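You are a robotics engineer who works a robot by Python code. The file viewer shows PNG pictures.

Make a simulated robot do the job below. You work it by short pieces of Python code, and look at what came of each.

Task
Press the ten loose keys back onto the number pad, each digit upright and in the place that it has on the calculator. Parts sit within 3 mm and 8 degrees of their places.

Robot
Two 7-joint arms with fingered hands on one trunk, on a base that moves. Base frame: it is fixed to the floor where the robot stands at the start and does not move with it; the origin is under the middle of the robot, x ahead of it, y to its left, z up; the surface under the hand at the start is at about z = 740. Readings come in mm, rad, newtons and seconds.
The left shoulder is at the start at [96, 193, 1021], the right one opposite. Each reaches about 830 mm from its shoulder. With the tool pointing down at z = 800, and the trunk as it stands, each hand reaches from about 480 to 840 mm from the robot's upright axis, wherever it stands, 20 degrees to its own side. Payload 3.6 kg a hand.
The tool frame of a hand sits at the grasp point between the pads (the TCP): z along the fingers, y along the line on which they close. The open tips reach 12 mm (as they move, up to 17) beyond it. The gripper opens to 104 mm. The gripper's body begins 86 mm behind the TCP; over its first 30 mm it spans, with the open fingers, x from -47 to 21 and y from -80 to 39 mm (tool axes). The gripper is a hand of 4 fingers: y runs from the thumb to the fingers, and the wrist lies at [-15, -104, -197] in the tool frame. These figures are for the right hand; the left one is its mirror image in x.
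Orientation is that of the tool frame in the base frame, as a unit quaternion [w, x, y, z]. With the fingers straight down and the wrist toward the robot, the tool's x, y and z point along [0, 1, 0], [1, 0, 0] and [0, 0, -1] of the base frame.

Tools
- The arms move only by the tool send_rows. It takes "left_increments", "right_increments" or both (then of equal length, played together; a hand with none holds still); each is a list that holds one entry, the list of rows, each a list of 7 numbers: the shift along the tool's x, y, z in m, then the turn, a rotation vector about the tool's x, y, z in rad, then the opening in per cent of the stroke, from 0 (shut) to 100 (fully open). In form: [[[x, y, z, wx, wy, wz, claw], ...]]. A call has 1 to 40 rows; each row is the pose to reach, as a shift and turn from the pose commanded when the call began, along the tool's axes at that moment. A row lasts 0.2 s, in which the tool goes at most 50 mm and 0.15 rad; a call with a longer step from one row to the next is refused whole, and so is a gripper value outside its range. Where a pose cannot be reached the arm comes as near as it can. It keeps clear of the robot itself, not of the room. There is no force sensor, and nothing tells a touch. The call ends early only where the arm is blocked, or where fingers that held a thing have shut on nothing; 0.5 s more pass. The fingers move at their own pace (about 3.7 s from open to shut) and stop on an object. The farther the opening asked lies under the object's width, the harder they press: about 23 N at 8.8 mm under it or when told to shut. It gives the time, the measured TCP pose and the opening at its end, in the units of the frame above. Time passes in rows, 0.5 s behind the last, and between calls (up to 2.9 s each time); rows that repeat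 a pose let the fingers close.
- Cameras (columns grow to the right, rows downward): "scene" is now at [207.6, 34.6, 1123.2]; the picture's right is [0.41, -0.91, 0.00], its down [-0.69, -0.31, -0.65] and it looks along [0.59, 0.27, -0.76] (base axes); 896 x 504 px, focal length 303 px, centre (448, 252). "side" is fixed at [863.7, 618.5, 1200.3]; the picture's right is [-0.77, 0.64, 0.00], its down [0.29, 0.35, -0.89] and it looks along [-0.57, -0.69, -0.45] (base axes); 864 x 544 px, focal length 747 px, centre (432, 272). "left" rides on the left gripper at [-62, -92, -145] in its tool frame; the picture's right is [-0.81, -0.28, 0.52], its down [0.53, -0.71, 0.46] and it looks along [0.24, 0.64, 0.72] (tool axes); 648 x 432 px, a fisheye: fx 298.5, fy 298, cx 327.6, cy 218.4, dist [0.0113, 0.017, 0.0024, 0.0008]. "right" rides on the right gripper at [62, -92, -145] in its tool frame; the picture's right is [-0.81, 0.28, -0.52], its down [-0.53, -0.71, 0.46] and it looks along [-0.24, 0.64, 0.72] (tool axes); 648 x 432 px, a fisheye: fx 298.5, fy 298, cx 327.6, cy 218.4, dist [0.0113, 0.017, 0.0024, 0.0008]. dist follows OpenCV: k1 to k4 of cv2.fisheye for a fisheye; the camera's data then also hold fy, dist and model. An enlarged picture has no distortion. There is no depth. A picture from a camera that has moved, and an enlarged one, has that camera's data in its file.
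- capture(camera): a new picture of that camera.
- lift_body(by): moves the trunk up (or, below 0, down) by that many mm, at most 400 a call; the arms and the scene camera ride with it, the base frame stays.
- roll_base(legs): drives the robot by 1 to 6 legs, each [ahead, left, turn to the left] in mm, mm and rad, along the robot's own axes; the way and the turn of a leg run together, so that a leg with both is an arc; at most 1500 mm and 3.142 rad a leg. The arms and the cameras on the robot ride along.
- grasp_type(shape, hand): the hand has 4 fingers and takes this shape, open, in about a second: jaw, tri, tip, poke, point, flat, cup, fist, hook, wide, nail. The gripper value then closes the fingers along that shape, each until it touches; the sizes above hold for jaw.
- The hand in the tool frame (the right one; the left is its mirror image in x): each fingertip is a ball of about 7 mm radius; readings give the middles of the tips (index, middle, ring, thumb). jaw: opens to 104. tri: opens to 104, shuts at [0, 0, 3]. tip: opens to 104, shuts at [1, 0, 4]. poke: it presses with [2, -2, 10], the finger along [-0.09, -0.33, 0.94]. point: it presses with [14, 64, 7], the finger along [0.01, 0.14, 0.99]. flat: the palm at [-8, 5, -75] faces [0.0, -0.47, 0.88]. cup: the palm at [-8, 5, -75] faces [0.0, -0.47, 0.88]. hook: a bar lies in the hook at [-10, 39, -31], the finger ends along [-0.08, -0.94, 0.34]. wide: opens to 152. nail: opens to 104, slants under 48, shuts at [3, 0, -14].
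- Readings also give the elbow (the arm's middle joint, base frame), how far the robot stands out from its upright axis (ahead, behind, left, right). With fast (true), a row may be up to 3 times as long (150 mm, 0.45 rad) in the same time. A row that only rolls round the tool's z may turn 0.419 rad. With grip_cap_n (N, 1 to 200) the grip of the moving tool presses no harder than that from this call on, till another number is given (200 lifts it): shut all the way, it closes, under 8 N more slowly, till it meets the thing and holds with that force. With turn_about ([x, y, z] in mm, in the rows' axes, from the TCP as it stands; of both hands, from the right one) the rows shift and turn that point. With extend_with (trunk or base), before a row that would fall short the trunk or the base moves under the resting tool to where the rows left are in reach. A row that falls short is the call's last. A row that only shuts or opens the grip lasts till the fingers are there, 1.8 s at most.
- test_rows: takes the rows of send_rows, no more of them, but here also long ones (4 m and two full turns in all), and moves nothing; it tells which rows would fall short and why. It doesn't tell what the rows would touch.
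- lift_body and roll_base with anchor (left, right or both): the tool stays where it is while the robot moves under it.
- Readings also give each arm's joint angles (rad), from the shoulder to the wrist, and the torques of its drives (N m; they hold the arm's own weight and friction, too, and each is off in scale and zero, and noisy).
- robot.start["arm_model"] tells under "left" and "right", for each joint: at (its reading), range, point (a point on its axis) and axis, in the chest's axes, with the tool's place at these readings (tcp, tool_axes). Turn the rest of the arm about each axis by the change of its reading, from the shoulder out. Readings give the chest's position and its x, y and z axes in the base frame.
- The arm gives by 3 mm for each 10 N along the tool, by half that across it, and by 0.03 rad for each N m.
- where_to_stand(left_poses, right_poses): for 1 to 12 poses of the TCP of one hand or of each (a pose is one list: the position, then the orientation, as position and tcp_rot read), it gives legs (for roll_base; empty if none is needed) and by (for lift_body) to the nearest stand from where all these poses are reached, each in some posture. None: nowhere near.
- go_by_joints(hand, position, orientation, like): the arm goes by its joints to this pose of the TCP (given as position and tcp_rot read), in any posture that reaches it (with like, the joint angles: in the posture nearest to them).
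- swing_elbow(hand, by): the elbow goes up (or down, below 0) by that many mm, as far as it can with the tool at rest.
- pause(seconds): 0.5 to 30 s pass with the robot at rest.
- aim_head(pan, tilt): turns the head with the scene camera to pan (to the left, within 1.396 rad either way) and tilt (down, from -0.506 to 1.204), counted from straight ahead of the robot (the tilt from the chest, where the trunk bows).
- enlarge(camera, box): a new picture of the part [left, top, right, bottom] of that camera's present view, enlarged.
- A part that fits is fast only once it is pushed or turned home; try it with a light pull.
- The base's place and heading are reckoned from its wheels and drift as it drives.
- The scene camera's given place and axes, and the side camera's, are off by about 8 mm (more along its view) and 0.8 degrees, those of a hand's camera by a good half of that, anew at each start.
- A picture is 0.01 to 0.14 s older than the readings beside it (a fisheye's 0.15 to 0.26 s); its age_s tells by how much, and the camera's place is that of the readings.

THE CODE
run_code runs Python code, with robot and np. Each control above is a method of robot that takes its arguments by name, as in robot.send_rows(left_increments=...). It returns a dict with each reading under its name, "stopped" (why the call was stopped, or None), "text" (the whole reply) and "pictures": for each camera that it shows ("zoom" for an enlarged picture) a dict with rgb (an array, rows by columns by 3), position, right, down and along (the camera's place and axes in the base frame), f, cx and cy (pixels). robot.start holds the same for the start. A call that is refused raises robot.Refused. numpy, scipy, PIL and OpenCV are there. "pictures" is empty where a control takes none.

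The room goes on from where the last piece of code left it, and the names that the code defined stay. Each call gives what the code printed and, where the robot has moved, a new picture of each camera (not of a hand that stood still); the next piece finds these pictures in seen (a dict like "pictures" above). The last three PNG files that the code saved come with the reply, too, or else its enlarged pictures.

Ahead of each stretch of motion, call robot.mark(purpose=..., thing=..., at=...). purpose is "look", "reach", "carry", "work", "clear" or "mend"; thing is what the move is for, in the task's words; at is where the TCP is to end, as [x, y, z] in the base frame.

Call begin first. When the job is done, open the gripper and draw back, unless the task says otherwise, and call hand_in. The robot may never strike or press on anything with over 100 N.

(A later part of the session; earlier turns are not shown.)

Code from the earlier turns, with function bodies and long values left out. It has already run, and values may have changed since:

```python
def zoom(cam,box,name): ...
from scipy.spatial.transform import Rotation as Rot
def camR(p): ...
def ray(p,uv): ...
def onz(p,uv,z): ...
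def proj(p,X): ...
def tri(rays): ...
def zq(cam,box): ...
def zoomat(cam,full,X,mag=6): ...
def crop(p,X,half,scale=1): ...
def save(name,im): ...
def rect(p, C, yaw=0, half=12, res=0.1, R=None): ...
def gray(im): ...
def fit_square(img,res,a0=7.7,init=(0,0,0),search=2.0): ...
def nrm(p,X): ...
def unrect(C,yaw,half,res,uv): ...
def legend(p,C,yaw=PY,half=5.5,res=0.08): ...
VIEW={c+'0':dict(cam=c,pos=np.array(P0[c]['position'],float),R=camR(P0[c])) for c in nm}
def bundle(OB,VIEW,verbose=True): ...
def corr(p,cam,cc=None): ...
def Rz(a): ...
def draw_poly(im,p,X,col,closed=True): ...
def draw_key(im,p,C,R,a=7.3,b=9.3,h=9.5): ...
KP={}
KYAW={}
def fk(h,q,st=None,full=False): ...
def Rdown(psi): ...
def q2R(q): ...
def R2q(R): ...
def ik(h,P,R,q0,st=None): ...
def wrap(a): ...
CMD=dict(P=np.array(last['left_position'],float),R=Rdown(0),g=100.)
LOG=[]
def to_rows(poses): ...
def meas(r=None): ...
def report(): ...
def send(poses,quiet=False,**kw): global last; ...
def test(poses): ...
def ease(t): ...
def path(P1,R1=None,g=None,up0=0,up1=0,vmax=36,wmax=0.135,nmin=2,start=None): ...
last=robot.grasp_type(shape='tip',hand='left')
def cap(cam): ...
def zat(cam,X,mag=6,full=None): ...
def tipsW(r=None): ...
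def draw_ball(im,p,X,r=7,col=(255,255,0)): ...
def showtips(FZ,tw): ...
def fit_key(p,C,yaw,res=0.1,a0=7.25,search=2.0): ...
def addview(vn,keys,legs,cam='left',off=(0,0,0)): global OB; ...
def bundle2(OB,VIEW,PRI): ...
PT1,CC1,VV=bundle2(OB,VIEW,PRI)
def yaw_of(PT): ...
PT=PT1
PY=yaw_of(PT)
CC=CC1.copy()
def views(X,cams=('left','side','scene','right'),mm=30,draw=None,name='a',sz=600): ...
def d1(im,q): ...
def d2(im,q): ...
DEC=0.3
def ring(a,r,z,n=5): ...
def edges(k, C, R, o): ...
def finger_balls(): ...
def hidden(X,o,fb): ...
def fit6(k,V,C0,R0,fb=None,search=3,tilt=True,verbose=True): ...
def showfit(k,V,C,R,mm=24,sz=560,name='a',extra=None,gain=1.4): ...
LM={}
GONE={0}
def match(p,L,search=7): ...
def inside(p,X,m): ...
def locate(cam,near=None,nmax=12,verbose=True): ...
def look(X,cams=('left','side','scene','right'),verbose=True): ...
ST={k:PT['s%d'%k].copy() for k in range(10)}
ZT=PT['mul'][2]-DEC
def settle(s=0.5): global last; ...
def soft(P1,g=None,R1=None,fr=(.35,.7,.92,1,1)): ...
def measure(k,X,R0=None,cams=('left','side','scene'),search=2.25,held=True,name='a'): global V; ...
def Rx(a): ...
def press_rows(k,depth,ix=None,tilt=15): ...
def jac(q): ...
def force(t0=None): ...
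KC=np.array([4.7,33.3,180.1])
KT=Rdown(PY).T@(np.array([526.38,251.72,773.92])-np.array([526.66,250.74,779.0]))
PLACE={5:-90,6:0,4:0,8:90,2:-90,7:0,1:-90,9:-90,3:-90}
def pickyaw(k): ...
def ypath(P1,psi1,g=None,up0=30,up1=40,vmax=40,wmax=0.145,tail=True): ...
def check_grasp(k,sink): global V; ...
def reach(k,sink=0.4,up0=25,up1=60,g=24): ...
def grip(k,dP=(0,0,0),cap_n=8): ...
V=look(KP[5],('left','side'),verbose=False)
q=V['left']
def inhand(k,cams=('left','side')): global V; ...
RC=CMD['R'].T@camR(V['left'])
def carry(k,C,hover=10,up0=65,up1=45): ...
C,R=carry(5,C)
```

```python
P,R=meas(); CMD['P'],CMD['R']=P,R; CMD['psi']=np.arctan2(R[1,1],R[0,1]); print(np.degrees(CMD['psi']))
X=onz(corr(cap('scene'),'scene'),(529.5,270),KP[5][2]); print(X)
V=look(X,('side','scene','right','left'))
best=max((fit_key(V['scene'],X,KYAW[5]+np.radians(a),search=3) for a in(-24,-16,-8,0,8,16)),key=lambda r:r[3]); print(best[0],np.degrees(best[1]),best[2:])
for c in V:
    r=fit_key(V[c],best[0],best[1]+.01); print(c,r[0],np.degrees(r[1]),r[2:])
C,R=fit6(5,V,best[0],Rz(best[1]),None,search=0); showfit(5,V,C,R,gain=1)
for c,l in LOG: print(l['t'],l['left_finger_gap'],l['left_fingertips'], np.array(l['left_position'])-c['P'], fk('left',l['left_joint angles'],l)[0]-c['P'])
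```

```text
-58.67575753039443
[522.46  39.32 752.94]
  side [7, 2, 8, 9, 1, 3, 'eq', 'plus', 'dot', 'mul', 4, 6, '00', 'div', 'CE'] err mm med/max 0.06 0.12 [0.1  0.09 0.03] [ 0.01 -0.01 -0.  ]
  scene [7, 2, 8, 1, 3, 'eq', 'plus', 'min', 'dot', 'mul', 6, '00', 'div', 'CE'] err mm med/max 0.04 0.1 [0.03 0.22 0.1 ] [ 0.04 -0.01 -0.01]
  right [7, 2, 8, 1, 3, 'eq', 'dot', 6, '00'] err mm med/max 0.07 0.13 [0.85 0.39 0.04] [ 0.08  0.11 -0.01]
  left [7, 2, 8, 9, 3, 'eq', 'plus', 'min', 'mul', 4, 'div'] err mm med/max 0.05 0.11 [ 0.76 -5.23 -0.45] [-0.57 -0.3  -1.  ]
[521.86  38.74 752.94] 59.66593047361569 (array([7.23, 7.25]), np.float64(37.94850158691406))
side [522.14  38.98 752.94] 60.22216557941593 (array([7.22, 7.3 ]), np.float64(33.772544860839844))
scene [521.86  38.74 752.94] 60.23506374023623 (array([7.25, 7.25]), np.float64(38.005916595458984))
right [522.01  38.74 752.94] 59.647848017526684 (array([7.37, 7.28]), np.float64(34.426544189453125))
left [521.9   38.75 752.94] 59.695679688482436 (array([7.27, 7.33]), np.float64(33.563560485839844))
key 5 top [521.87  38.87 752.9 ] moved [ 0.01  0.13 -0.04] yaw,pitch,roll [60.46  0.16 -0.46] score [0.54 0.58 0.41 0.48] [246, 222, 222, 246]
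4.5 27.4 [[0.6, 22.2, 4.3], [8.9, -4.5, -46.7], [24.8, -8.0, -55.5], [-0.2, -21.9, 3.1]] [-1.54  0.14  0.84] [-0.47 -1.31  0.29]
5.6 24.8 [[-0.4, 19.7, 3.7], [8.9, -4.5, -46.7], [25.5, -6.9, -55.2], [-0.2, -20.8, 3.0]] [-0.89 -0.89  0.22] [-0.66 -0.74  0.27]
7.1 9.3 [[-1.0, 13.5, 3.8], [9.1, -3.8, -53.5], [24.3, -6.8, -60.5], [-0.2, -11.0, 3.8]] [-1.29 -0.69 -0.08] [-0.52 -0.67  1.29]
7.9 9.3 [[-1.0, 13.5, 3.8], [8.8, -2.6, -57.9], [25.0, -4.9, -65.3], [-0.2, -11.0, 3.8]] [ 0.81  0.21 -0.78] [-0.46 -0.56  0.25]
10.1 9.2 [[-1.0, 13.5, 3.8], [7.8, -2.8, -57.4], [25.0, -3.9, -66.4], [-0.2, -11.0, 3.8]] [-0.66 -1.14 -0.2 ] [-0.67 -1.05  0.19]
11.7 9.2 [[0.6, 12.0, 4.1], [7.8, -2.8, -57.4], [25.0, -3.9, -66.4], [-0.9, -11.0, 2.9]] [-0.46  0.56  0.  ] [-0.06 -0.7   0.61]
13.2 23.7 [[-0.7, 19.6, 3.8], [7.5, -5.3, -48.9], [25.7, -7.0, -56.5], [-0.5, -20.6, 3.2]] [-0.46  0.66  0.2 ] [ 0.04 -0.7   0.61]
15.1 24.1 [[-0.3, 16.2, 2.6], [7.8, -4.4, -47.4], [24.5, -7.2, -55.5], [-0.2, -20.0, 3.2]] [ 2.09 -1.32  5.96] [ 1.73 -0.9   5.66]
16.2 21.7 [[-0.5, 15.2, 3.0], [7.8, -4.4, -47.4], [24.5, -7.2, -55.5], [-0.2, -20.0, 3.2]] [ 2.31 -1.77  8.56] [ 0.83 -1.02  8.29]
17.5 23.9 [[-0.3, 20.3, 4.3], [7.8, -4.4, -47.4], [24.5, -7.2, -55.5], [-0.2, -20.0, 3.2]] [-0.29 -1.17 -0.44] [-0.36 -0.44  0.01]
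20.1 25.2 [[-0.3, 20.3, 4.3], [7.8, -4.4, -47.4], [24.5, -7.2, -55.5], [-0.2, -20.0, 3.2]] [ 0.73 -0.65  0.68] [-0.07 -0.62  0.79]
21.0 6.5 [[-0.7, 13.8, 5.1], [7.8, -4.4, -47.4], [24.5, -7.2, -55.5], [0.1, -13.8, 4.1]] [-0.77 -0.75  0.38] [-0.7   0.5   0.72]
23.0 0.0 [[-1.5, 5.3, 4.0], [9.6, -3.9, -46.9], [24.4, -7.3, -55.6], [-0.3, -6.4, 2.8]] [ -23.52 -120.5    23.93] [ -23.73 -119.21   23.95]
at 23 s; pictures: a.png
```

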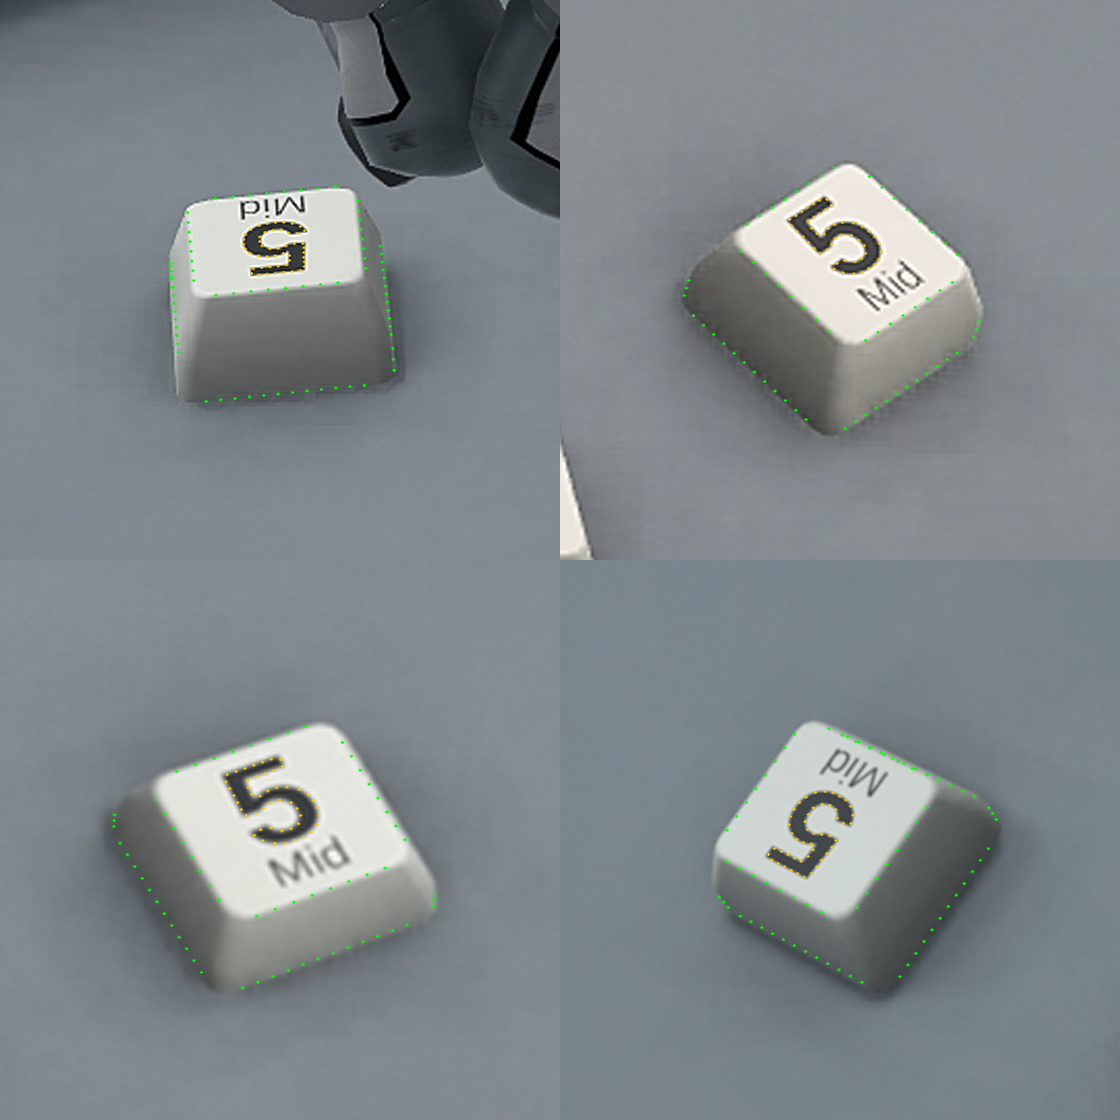

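```python
KP[5]=np.array([521.87,38.8,752.94]); KYAW[5]=np.radians(60.0); LM[5]['X']=KP[5]+[0,0,DEC]; LM[5]['yaw']=KYAW[5]; GONE.discard(5)
CC[3]=CC1[3]+[0.6,1,1.5,0,0.002,0.002]; CCL=CC[3].copy()
psi=pickyaw(5); P=KP[5]+[0,0,5]-Rdown(psi)@[-0.5,-0.9,0]
ps=ypath(P,psi,21,0.1,40); ps.append(ps[-1]); print(len(ps))
robot.mark(purpose='mend',thing='key 5',at=[float(v) for v in P-[0,0,2.5]])
send(ps); CMD['psi']=psi
print('fk-cmd',fk('left',last['left_joint angles'])[0]-CMD['P'])
err=check_grasp(5,0)
```

```text
9
t 25.2 stop None P [523.   39.1 757.8] P-cmd [ 0.1   0.32 -0.14] rot err deg [ 0.02 -0.26 -0.1 ] gap 18.5
 tips [[0.2, 18.8, 3.9], [9.0, -3.4, -46.5], [24.9, -6.8, -56.1], [0.0, -18.9, 3.7]] 
 q [1.559, 0.614, -1.014, 2.056, 0.745, -1.405, 0.653] tau [14.26, 1.3, 6.08, 2.45, -0.38, 0.41, 0.22] chest [80.2, 0.9, 1032.8]
fk-cmd [0.21 0.66 0.55]
  left [5, 2, 8, 9, 'plus', 'mul', 'div'] err mm med/max 0.06 0.13 [ 1.26 -0.13  0.98] [-0.04  0.01 -0.01]
hand off by [ 1.41 -0.41 -1.75] tool [0.35 1.42 1.75] cam in cmd tool [ -58.78  -89.21 -141.84]
at 25 s; pictures: scene, left, side, a.png
```

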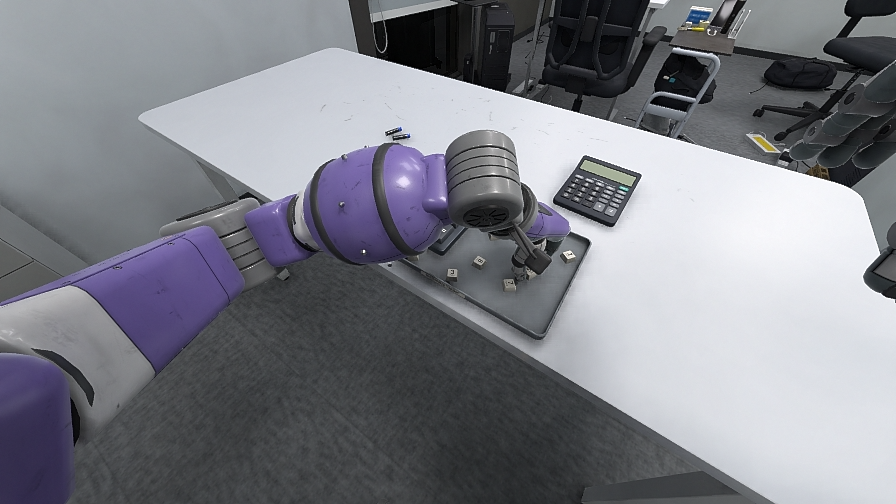

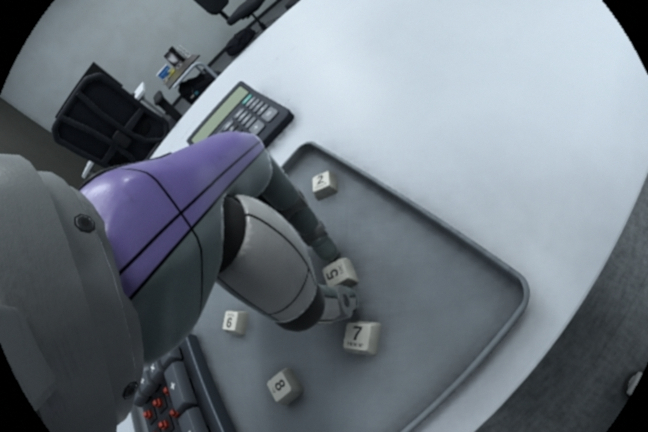

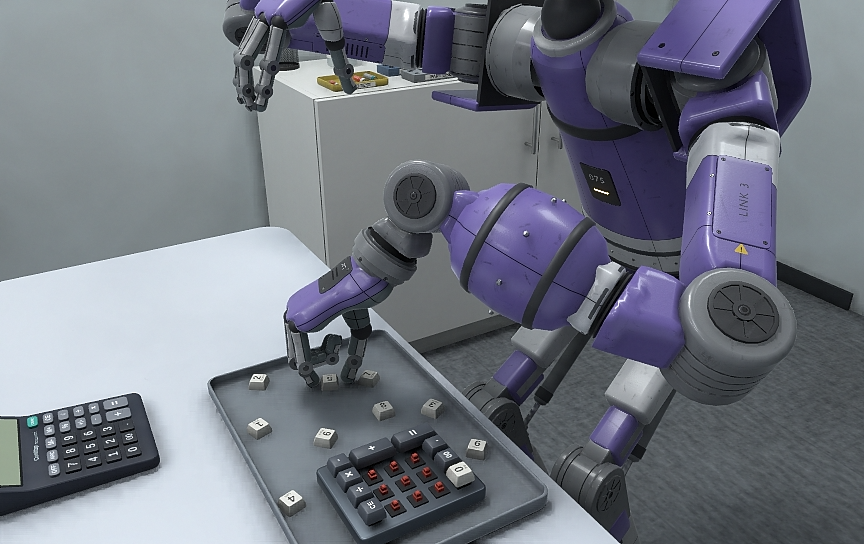

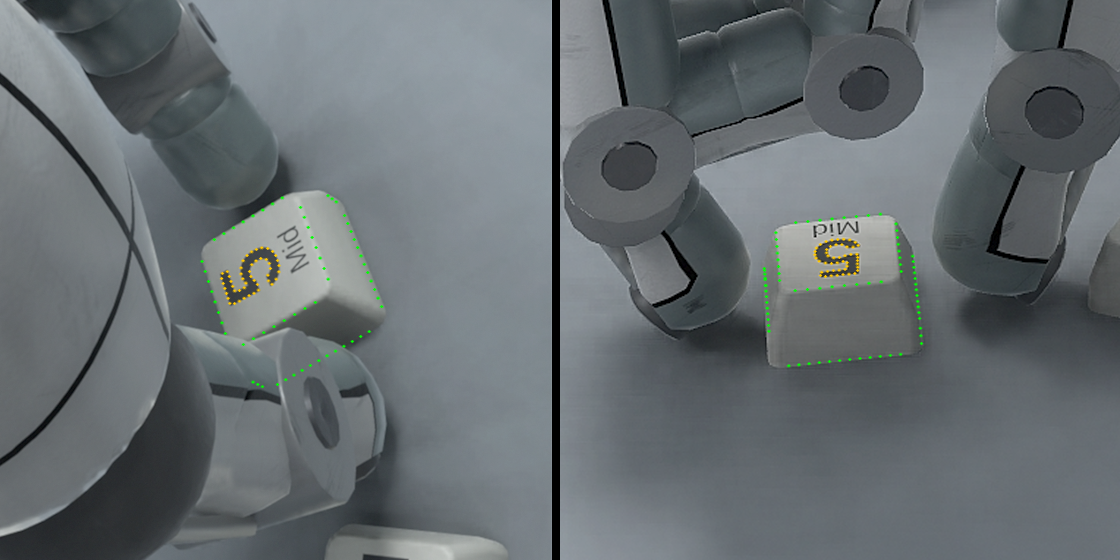

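```python
v=VIEW['left1']; d=CC1[3]+VV['left1']; Rl=v['R']@Rot.from_rotvec(d[3:]).as_matrix(); ol=v['pos']+v['R']@d[:3]
print('cam in cmd tool at first look',v['cmd']['R'].T@(ol-v['cmd']['P']))
TC=[Rl.T@(PT[n]-ol) for n in('tip0','tip1')]
q=V['left']; tips=[q['position']+camR(q)@t for t in TC]; tips[0]-=CMD['R'][:,1]*3.3; tips[1]+=CMD['R'][:,1]*3.3
print([CMD['R'].T@(t-KP[5]) for t in tips])
def ex(im,q):
    draw_ball(im,q,tips[0],6.5); draw_ball(im,q,tips[1],7.1)
V=look(KP[5]); showfit(5,V,KP[5],Rz(KYAW[5]),mm=32,sz=700,extra=ex)
```

```text
cam in cmd tool at first look [ -58.59  -90.3  -146.19]
[array([ 0.33, 19.02,  2.37]), array([ -0.42, -17.56,   2.61])]
  left [5, 2, 8, 9, 'plus', 'mul', 'div'] err mm med/max 0.07 0.12 [ 0.09 -0.07  0.12] [-0.03 -0.03  0.01]
  side [5, 2, 8, 9, 1, 3, 'eq', 'plus', 'dot', 'mul', 4, 6, '00', 'div', 'CE'] err mm med/max 0.06 0.19 [ 0.32  0.11 -0.06] [ 0.01 -0.03  0.  ]
  scene [2, 8, 3, 'eq'] err mm med/max 0.04 0.11 [0.22 0.09 0.04] [ 0.   -0.02  0.  ]
  right [5, 2, 'mul', 4, 'div'] err mm med/max 0.11 0.15 [0.39 0.53 0.21] [ 0.05 -0.02  0.  ]
at 25 s; pictures: a.png
```

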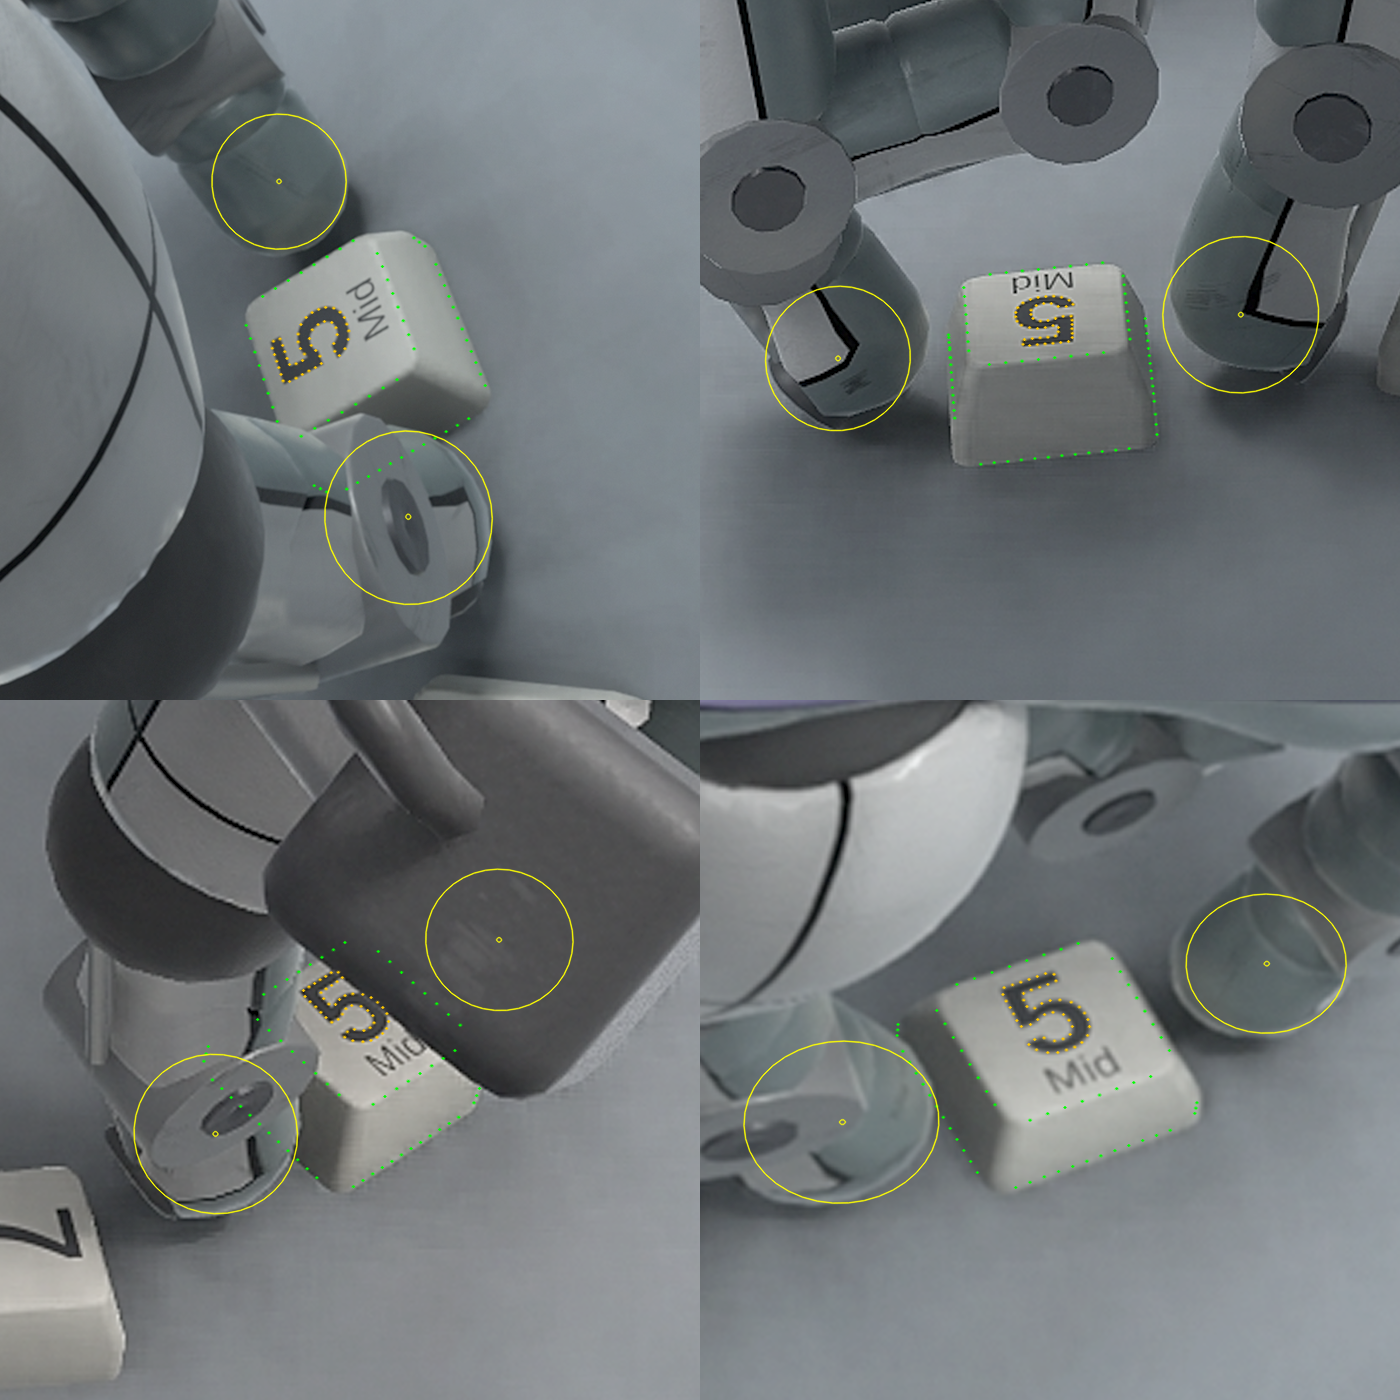

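```python
def grip(k,dP=(0,0,0),cap_n=8,extra=0):
    P=CMD['P']+np.array(dP); GONE.add(k)
    send(([(P,CMD['R'],CMD['g'])] if np.any(dP) else [])+[(P,CMD['R'],0)]*(1+extra),grip_cap_n=cap_n)
def inhand(k,dz=0,cams=('left','side'),name='a'):
    global V
    V=look(KP[k]+[0,0,dz],cams,verbose=False); C,R=fit6(k,V,KP[k]+[0,0,dz],Rz(KYAW[k]),finger_balls(),search=2.25); showfit(k,V,C,R,name=name)
    q=V['left']; print(' key in camera',camR(q).T@(C-q['position']),'cam in cmd tool',CMD['R'].T@(q['position']-CMD['P']),'key in cmd tool',CMD['R'].T@(C-CMD['P']))
    return C,R
grip(5,[0,0,-1.0])
C,R=inhand(5)
robot.mark(purpose='carry',thing='key 5',at=[float(v) for v in ST[5]+[0,0,10]])
send(soft(CMD['P']+[0,0,9]))
C,R=inhand(5,8.5,name='b')
```

```text
t 26.6 stop None P [522.8  39.  757.4] P-cmd [-0.1   0.22  0.46] rot err deg [ 0.02 -0.26 -0.1 ] gap 9.2
 tips [[-1.0, 10.8, 3.7], [9.0, -2.6, -52.6], [24.8, -6.6, -61.4], [0.4, -13.8, 3.4]] 
 q [1.557, 0.614, -1.014, 2.056, 0.744, -1.403, 0.653] tau [13.66, 2.03, 5.34, 1.83, -0.38, 0.39, 0.16] chest [80.1, 0.9, 1032.8]
key 5 top [520.09  39.62 752.82] moved [-1.78  0.82 -0.12] yaw,pitch,roll [55.95  0.37  0.24] score [0.43 0.66] [78, 184]
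 key in camera [  4.61  34.5  176.69] cam in cmd tool [ -59.21  -89.66 -142.4 ] key in cmd tool [-0.68 -2.85  4.12]
t 27.7 stop None P [522.4  38.5 765.6] P-cmd [-0.5  -0.28 -0.34] rot err deg [ 0.07 -0.36 -0.1 ] gap 10.0
 tips [[-1.0, 10.8, 3.7], [7.3, -1.9, -59.7], [25.3, -4.0, -66.1], [0.4, -13.8, 3.4]] 
 q [1.573, 0.613, -1.004, 2.065, 0.761, -1.424, 0.654] tau [14.46, 1.14, 5.92, 1.71, -0.34, 0.45, 0.15] chest [80.2, 0.9, 1032.8]
key 5 top [520.06  39.94 761.47] moved [-1.81  1.14  0.03] yaw,pitch,roll [57.12  0.34  1.36] score [0.46 0.65] [65, 187]
 key in camera [  4.6   34.28 176.69] cam in cmd tool [ -58.74  -90.56 -141.66] key in cmd tool [-0.42 -3.03  4.47]
at 28 s; pictures: scene, left, side, a.png, b.png
```

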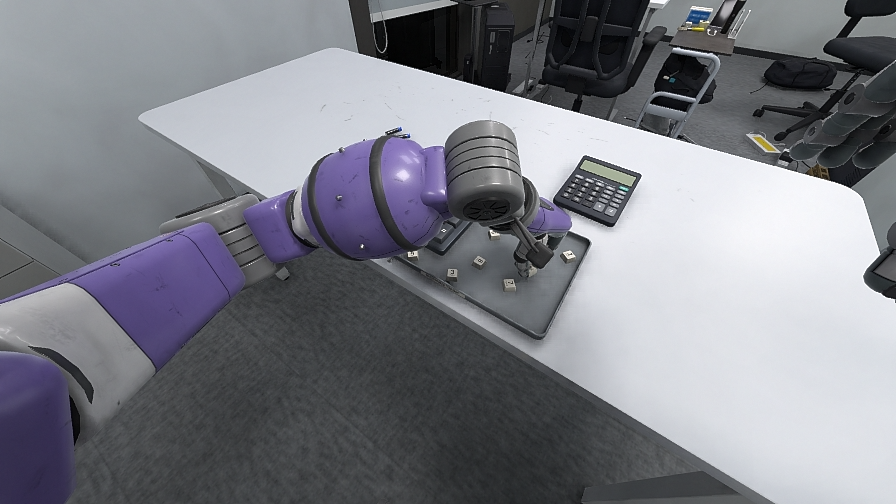

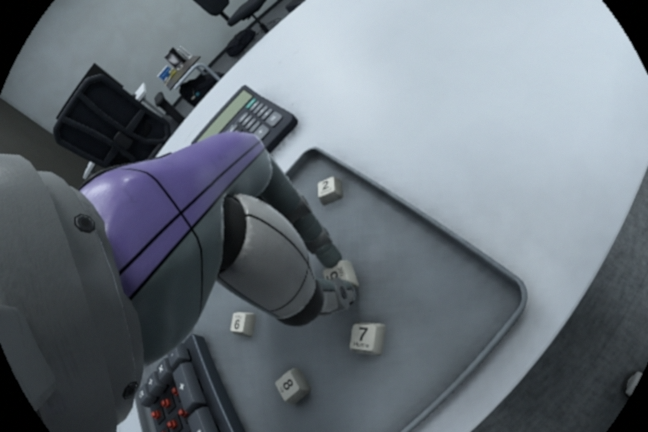

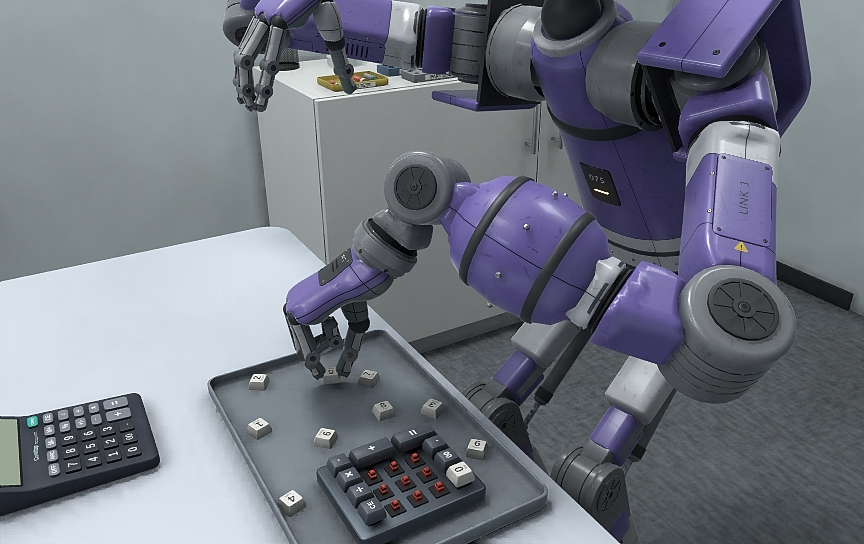

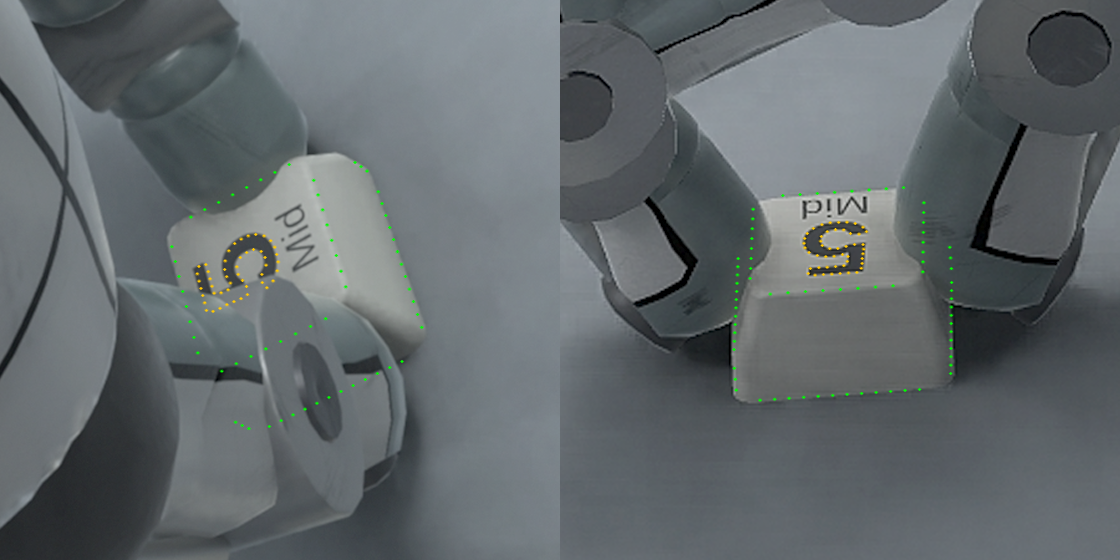

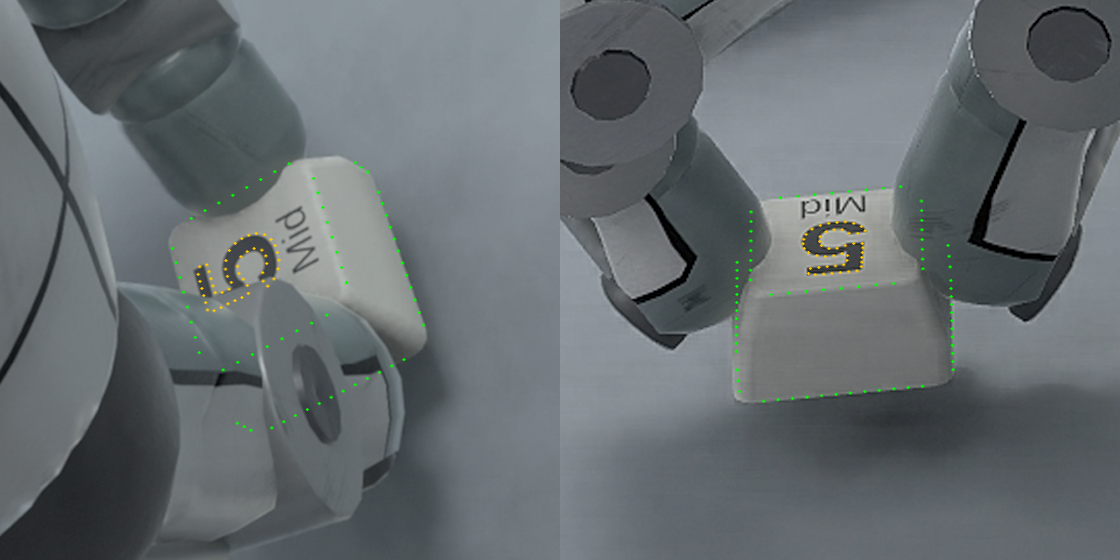

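```python
def carry(k,C,hover=10,up0=45,up1=45,dz=0):
    kt=CMD['R'].T@(C-CMD['P']); psi=PY+np.radians(PLACE[k])
    X=np.array([*ST[k][:2],ZT+hover]); P=X-Rdown(psi)@kt+[0,0,dz]
    ps=ypath(P,psi,0,up0,up1); ps.append(ps[-1]); print('rows',len(ps),'kt',kt)
    r=robot.test_rows(left_increments=[[[float(v) for v in r] for r in to_rows(ps)]])
    assert 'every row is in reach' in r['text'],r['text']
    robot.mark(purpose='carry',thing='key %d'%k,at=[float(v) for v in P-[0,0,hover-1]])
    send(ps); CMD['psi']=psi; CC[3]=CCL.copy()
    print('fk-cmd',fk('left',last['left_joint angles'])[0]-CMD['P'])
    return measure(k,X,search=3.75)
C,R=carry(5,C)
```

```text
rows 14 kt [-0.42 -3.03  4.47]
t 30.6 stop None P [563.  220.1 786.9] P-cmd [-1.28 -0.32 -0.29] rot err deg [ 0.22 -0.13  0.13] gap 8.7
 tips [[-1.0, 10.8, 3.7], [7.3, -1.9, -59.7], [25.3, -4.0, -66.1], [0.4, -13.8, 3.4]] 
 q [1.737, 0.749, -0.84, 1.274, 1.751, -1.669, -1.285] tau [16.41, 3.54, 5.46, 2.03, 0.53, 0.16, 0.22] chest [80.2, 0.9, 1032.8]
fk-cmd [-0.4   0.42 -0.01]
key 5 top [564.05 222.48 782.55] moved [-0.33 -1.   -0.17] yaw,pitch,roll [-10.18  -1.37   1.09] score [0.09 0.76 0.66] [61, 82, 151]
 foot - stem [-0.07 -0.86  6.54] top over seated 9.83 yaw err -0.5
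 key in camera [  4.97  35.49 178.11] cam in cmd tool [ -58.76  -88.33 -144.25]
at 31 s; pictures: scene, left, side, a.png
```

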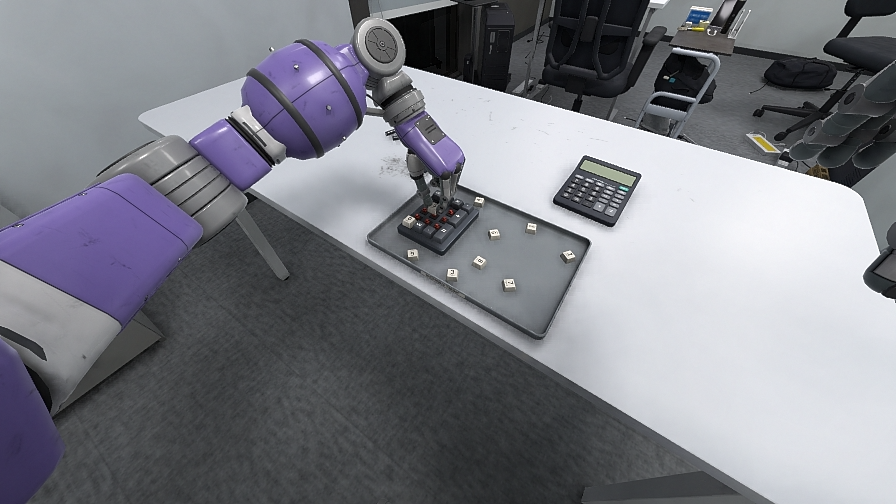

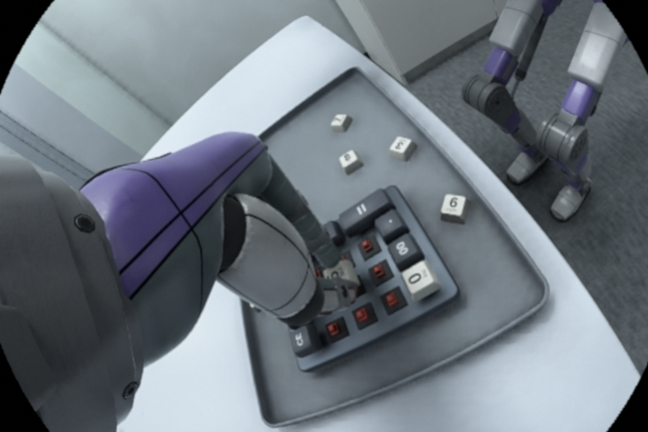

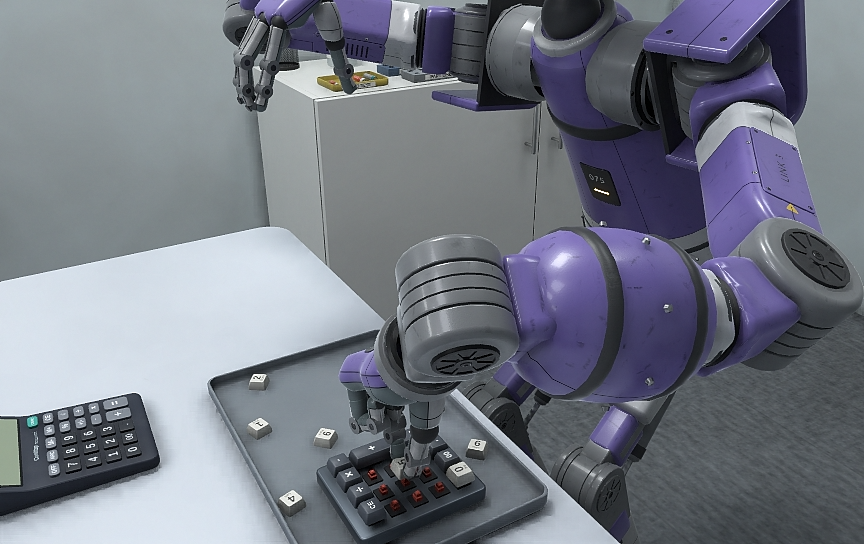

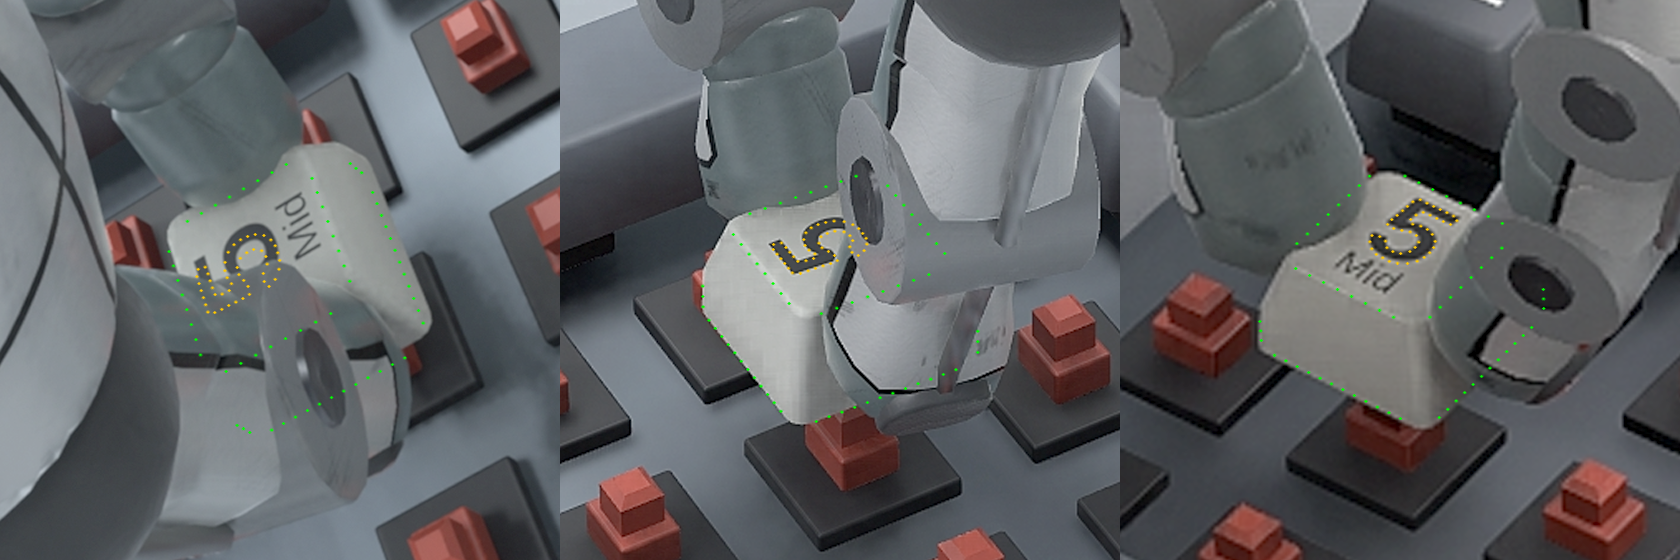

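```python
def lower(k,C,R,top=1.3,cams=('left','side','scene'),bias=(0,0)):
    foot=C+R@[0,0,-9.5]; m=(foot+foot+C)/3; d=np.array([ST[k][0]+bias[0]-m[0],ST[k][1]+bias[1]-m[1],ZT+top-C[2]])
    ps=[(CMD['P']+d*[a,a,f],CMD['R'],0) for a,f in((1,.3),(1,.65),(1,.9),(1,1))]
    send(ps); return measure(k,C+d,R,cams=cams,search=1.5)
C,R=lower(5,C,R)
```

```text
t 31.6 stop None P [565.5 220.9 778.5] P-cmd [ 1.06 -0.42 -0.16] rot err deg [ 0.22 -0.13  0.24] gap 8.7
 tips [[-1.0, 10.8, 3.7], [7.3, -1.9, -59.7], [25.3, -4.0, -66.1], [0.4, -13.8, 3.4]] 
 q [1.723, 0.747, -0.84, 1.267, 1.742, -1.658, -1.299] tau [17.04, 3.45, 5.68, 1.78, 0.57, 0.07, 0.14] chest [80.2, 0.9, 1032.8]
key 5 top [563.58 222.95 775.04] moved [-0.63 -0.43  1.02] yaw,pitch,roll [-10.14  -0.08  -0.39] score [0.49 0.15 0.66] [101, 43, 167]
 foot - stem [-0.8  -0.59 -0.97] top over seated 2.32 yaw err -0.5
 key in camera [  5.09  34.78 178.17] cam in cmd tool [ -59.04  -88.06 -145.13]
at 32 s; pictures: scene, left, side, a.png
```

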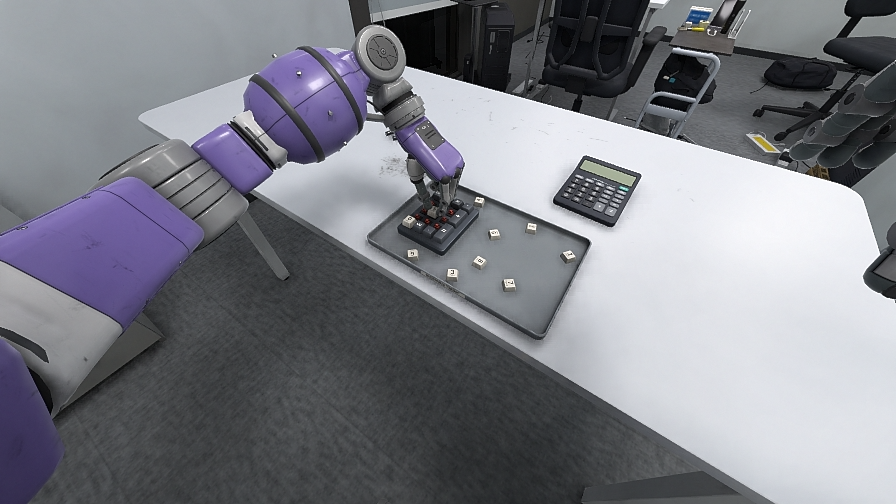

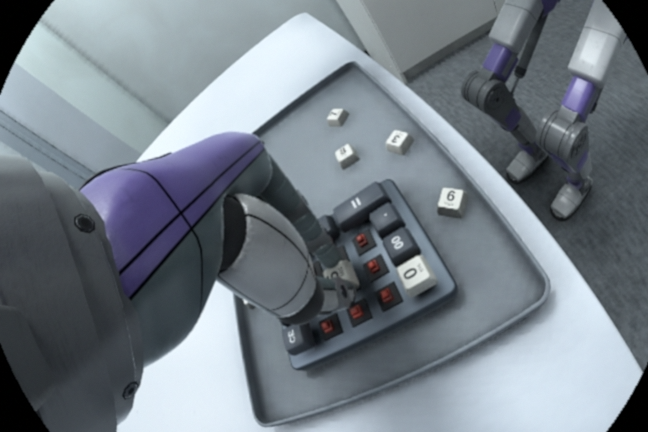

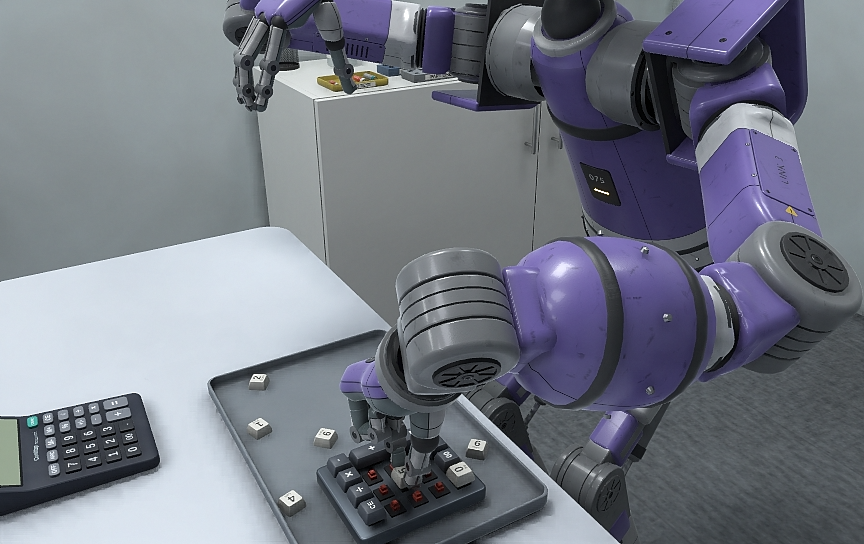

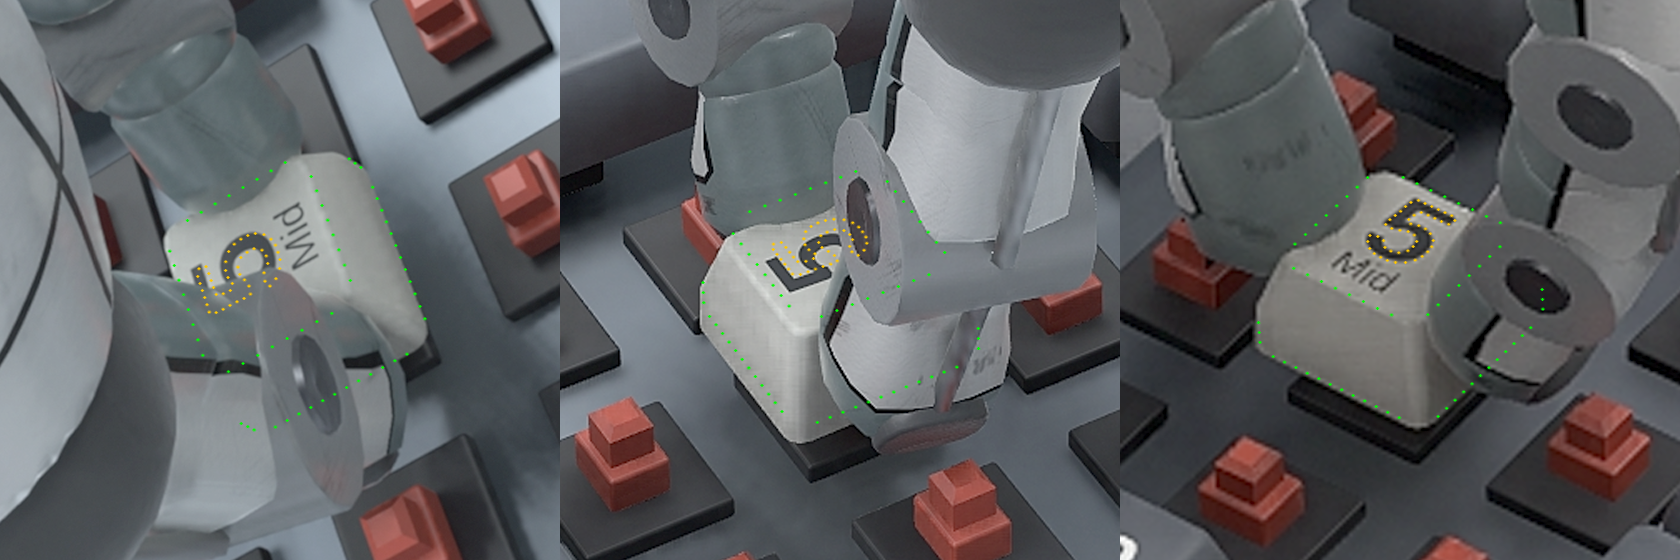

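```python
def refit(k,C,R,cams=('side','scene'),search=1.5):
    W={c:V[c] for c in cams}; C,R=fit6(k,W,C,R,finger_balls(),search=search); showfit(k,V,C,R)
    print(' foot - stem',C+R@[0,0,-9.5]-ST[k],'top over seated',round(C[2]-ZT,2)); return C,R
C,R=refit(5,C,R)
def release(k,C,R,g=24,cams=('left','side','scene')):
    send([(CMD['P'],CMD['R'],g)]); return measure(k,np.array([*ST[k][:2],ZT+1.2]),cams=cams)
if np.linalg.norm((C+R@[0,0,-9.5]-ST[5])[:2])<0.6: C,R=release(5,C,R,22)
```

```text
key 5 top [564.48 223.57 774.02] moved [ 0.91  0.62 -1.02] yaw,pitch,roll [-9.97 -0.27  0.62] score [0.83 0.68] [53, 167]
 foot - stem [ 0.16  0.19 -1.98] top over seated 1.3
t 33.1 stop None P [565.5 220.8 778.6] P-cmd [ 1.06 -0.52 -0.06] rot err deg [ 0.22 -0.13  0.24] gap 21.8
 tips [[-0.6, 19.4, 4.5], [7.8, -3.8, -51.2], [25.5, -7.1, -56.2], [0.1, -19.9, 3.2]] 
 q [1.723, 0.747, -0.84, 1.269, 1.742, -1.658, -1.299] tau [15.7, 3.62, 5.32, 1.76, 0.5, 0.09, 0.18] chest [80.1, 0.9, 1032.9]
key 5 top [564.3  223.49 773.82] moved [-0.08  0.01 -0.1 ] yaw,pitch,roll [-11.19  -0.22  -0.23] score [0.63 0.9  0.67] [176, 106, 214]
 foot - stem [-0.06 -0.03 -2.19] top over seated 1.1 yaw err -1.5
 key in camera [  5.55  35.08 178.49] cam in cmd tool [ -58.66  -88.32 -144.51]
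at 33 s; pictures: scene, left, side, a.png
```

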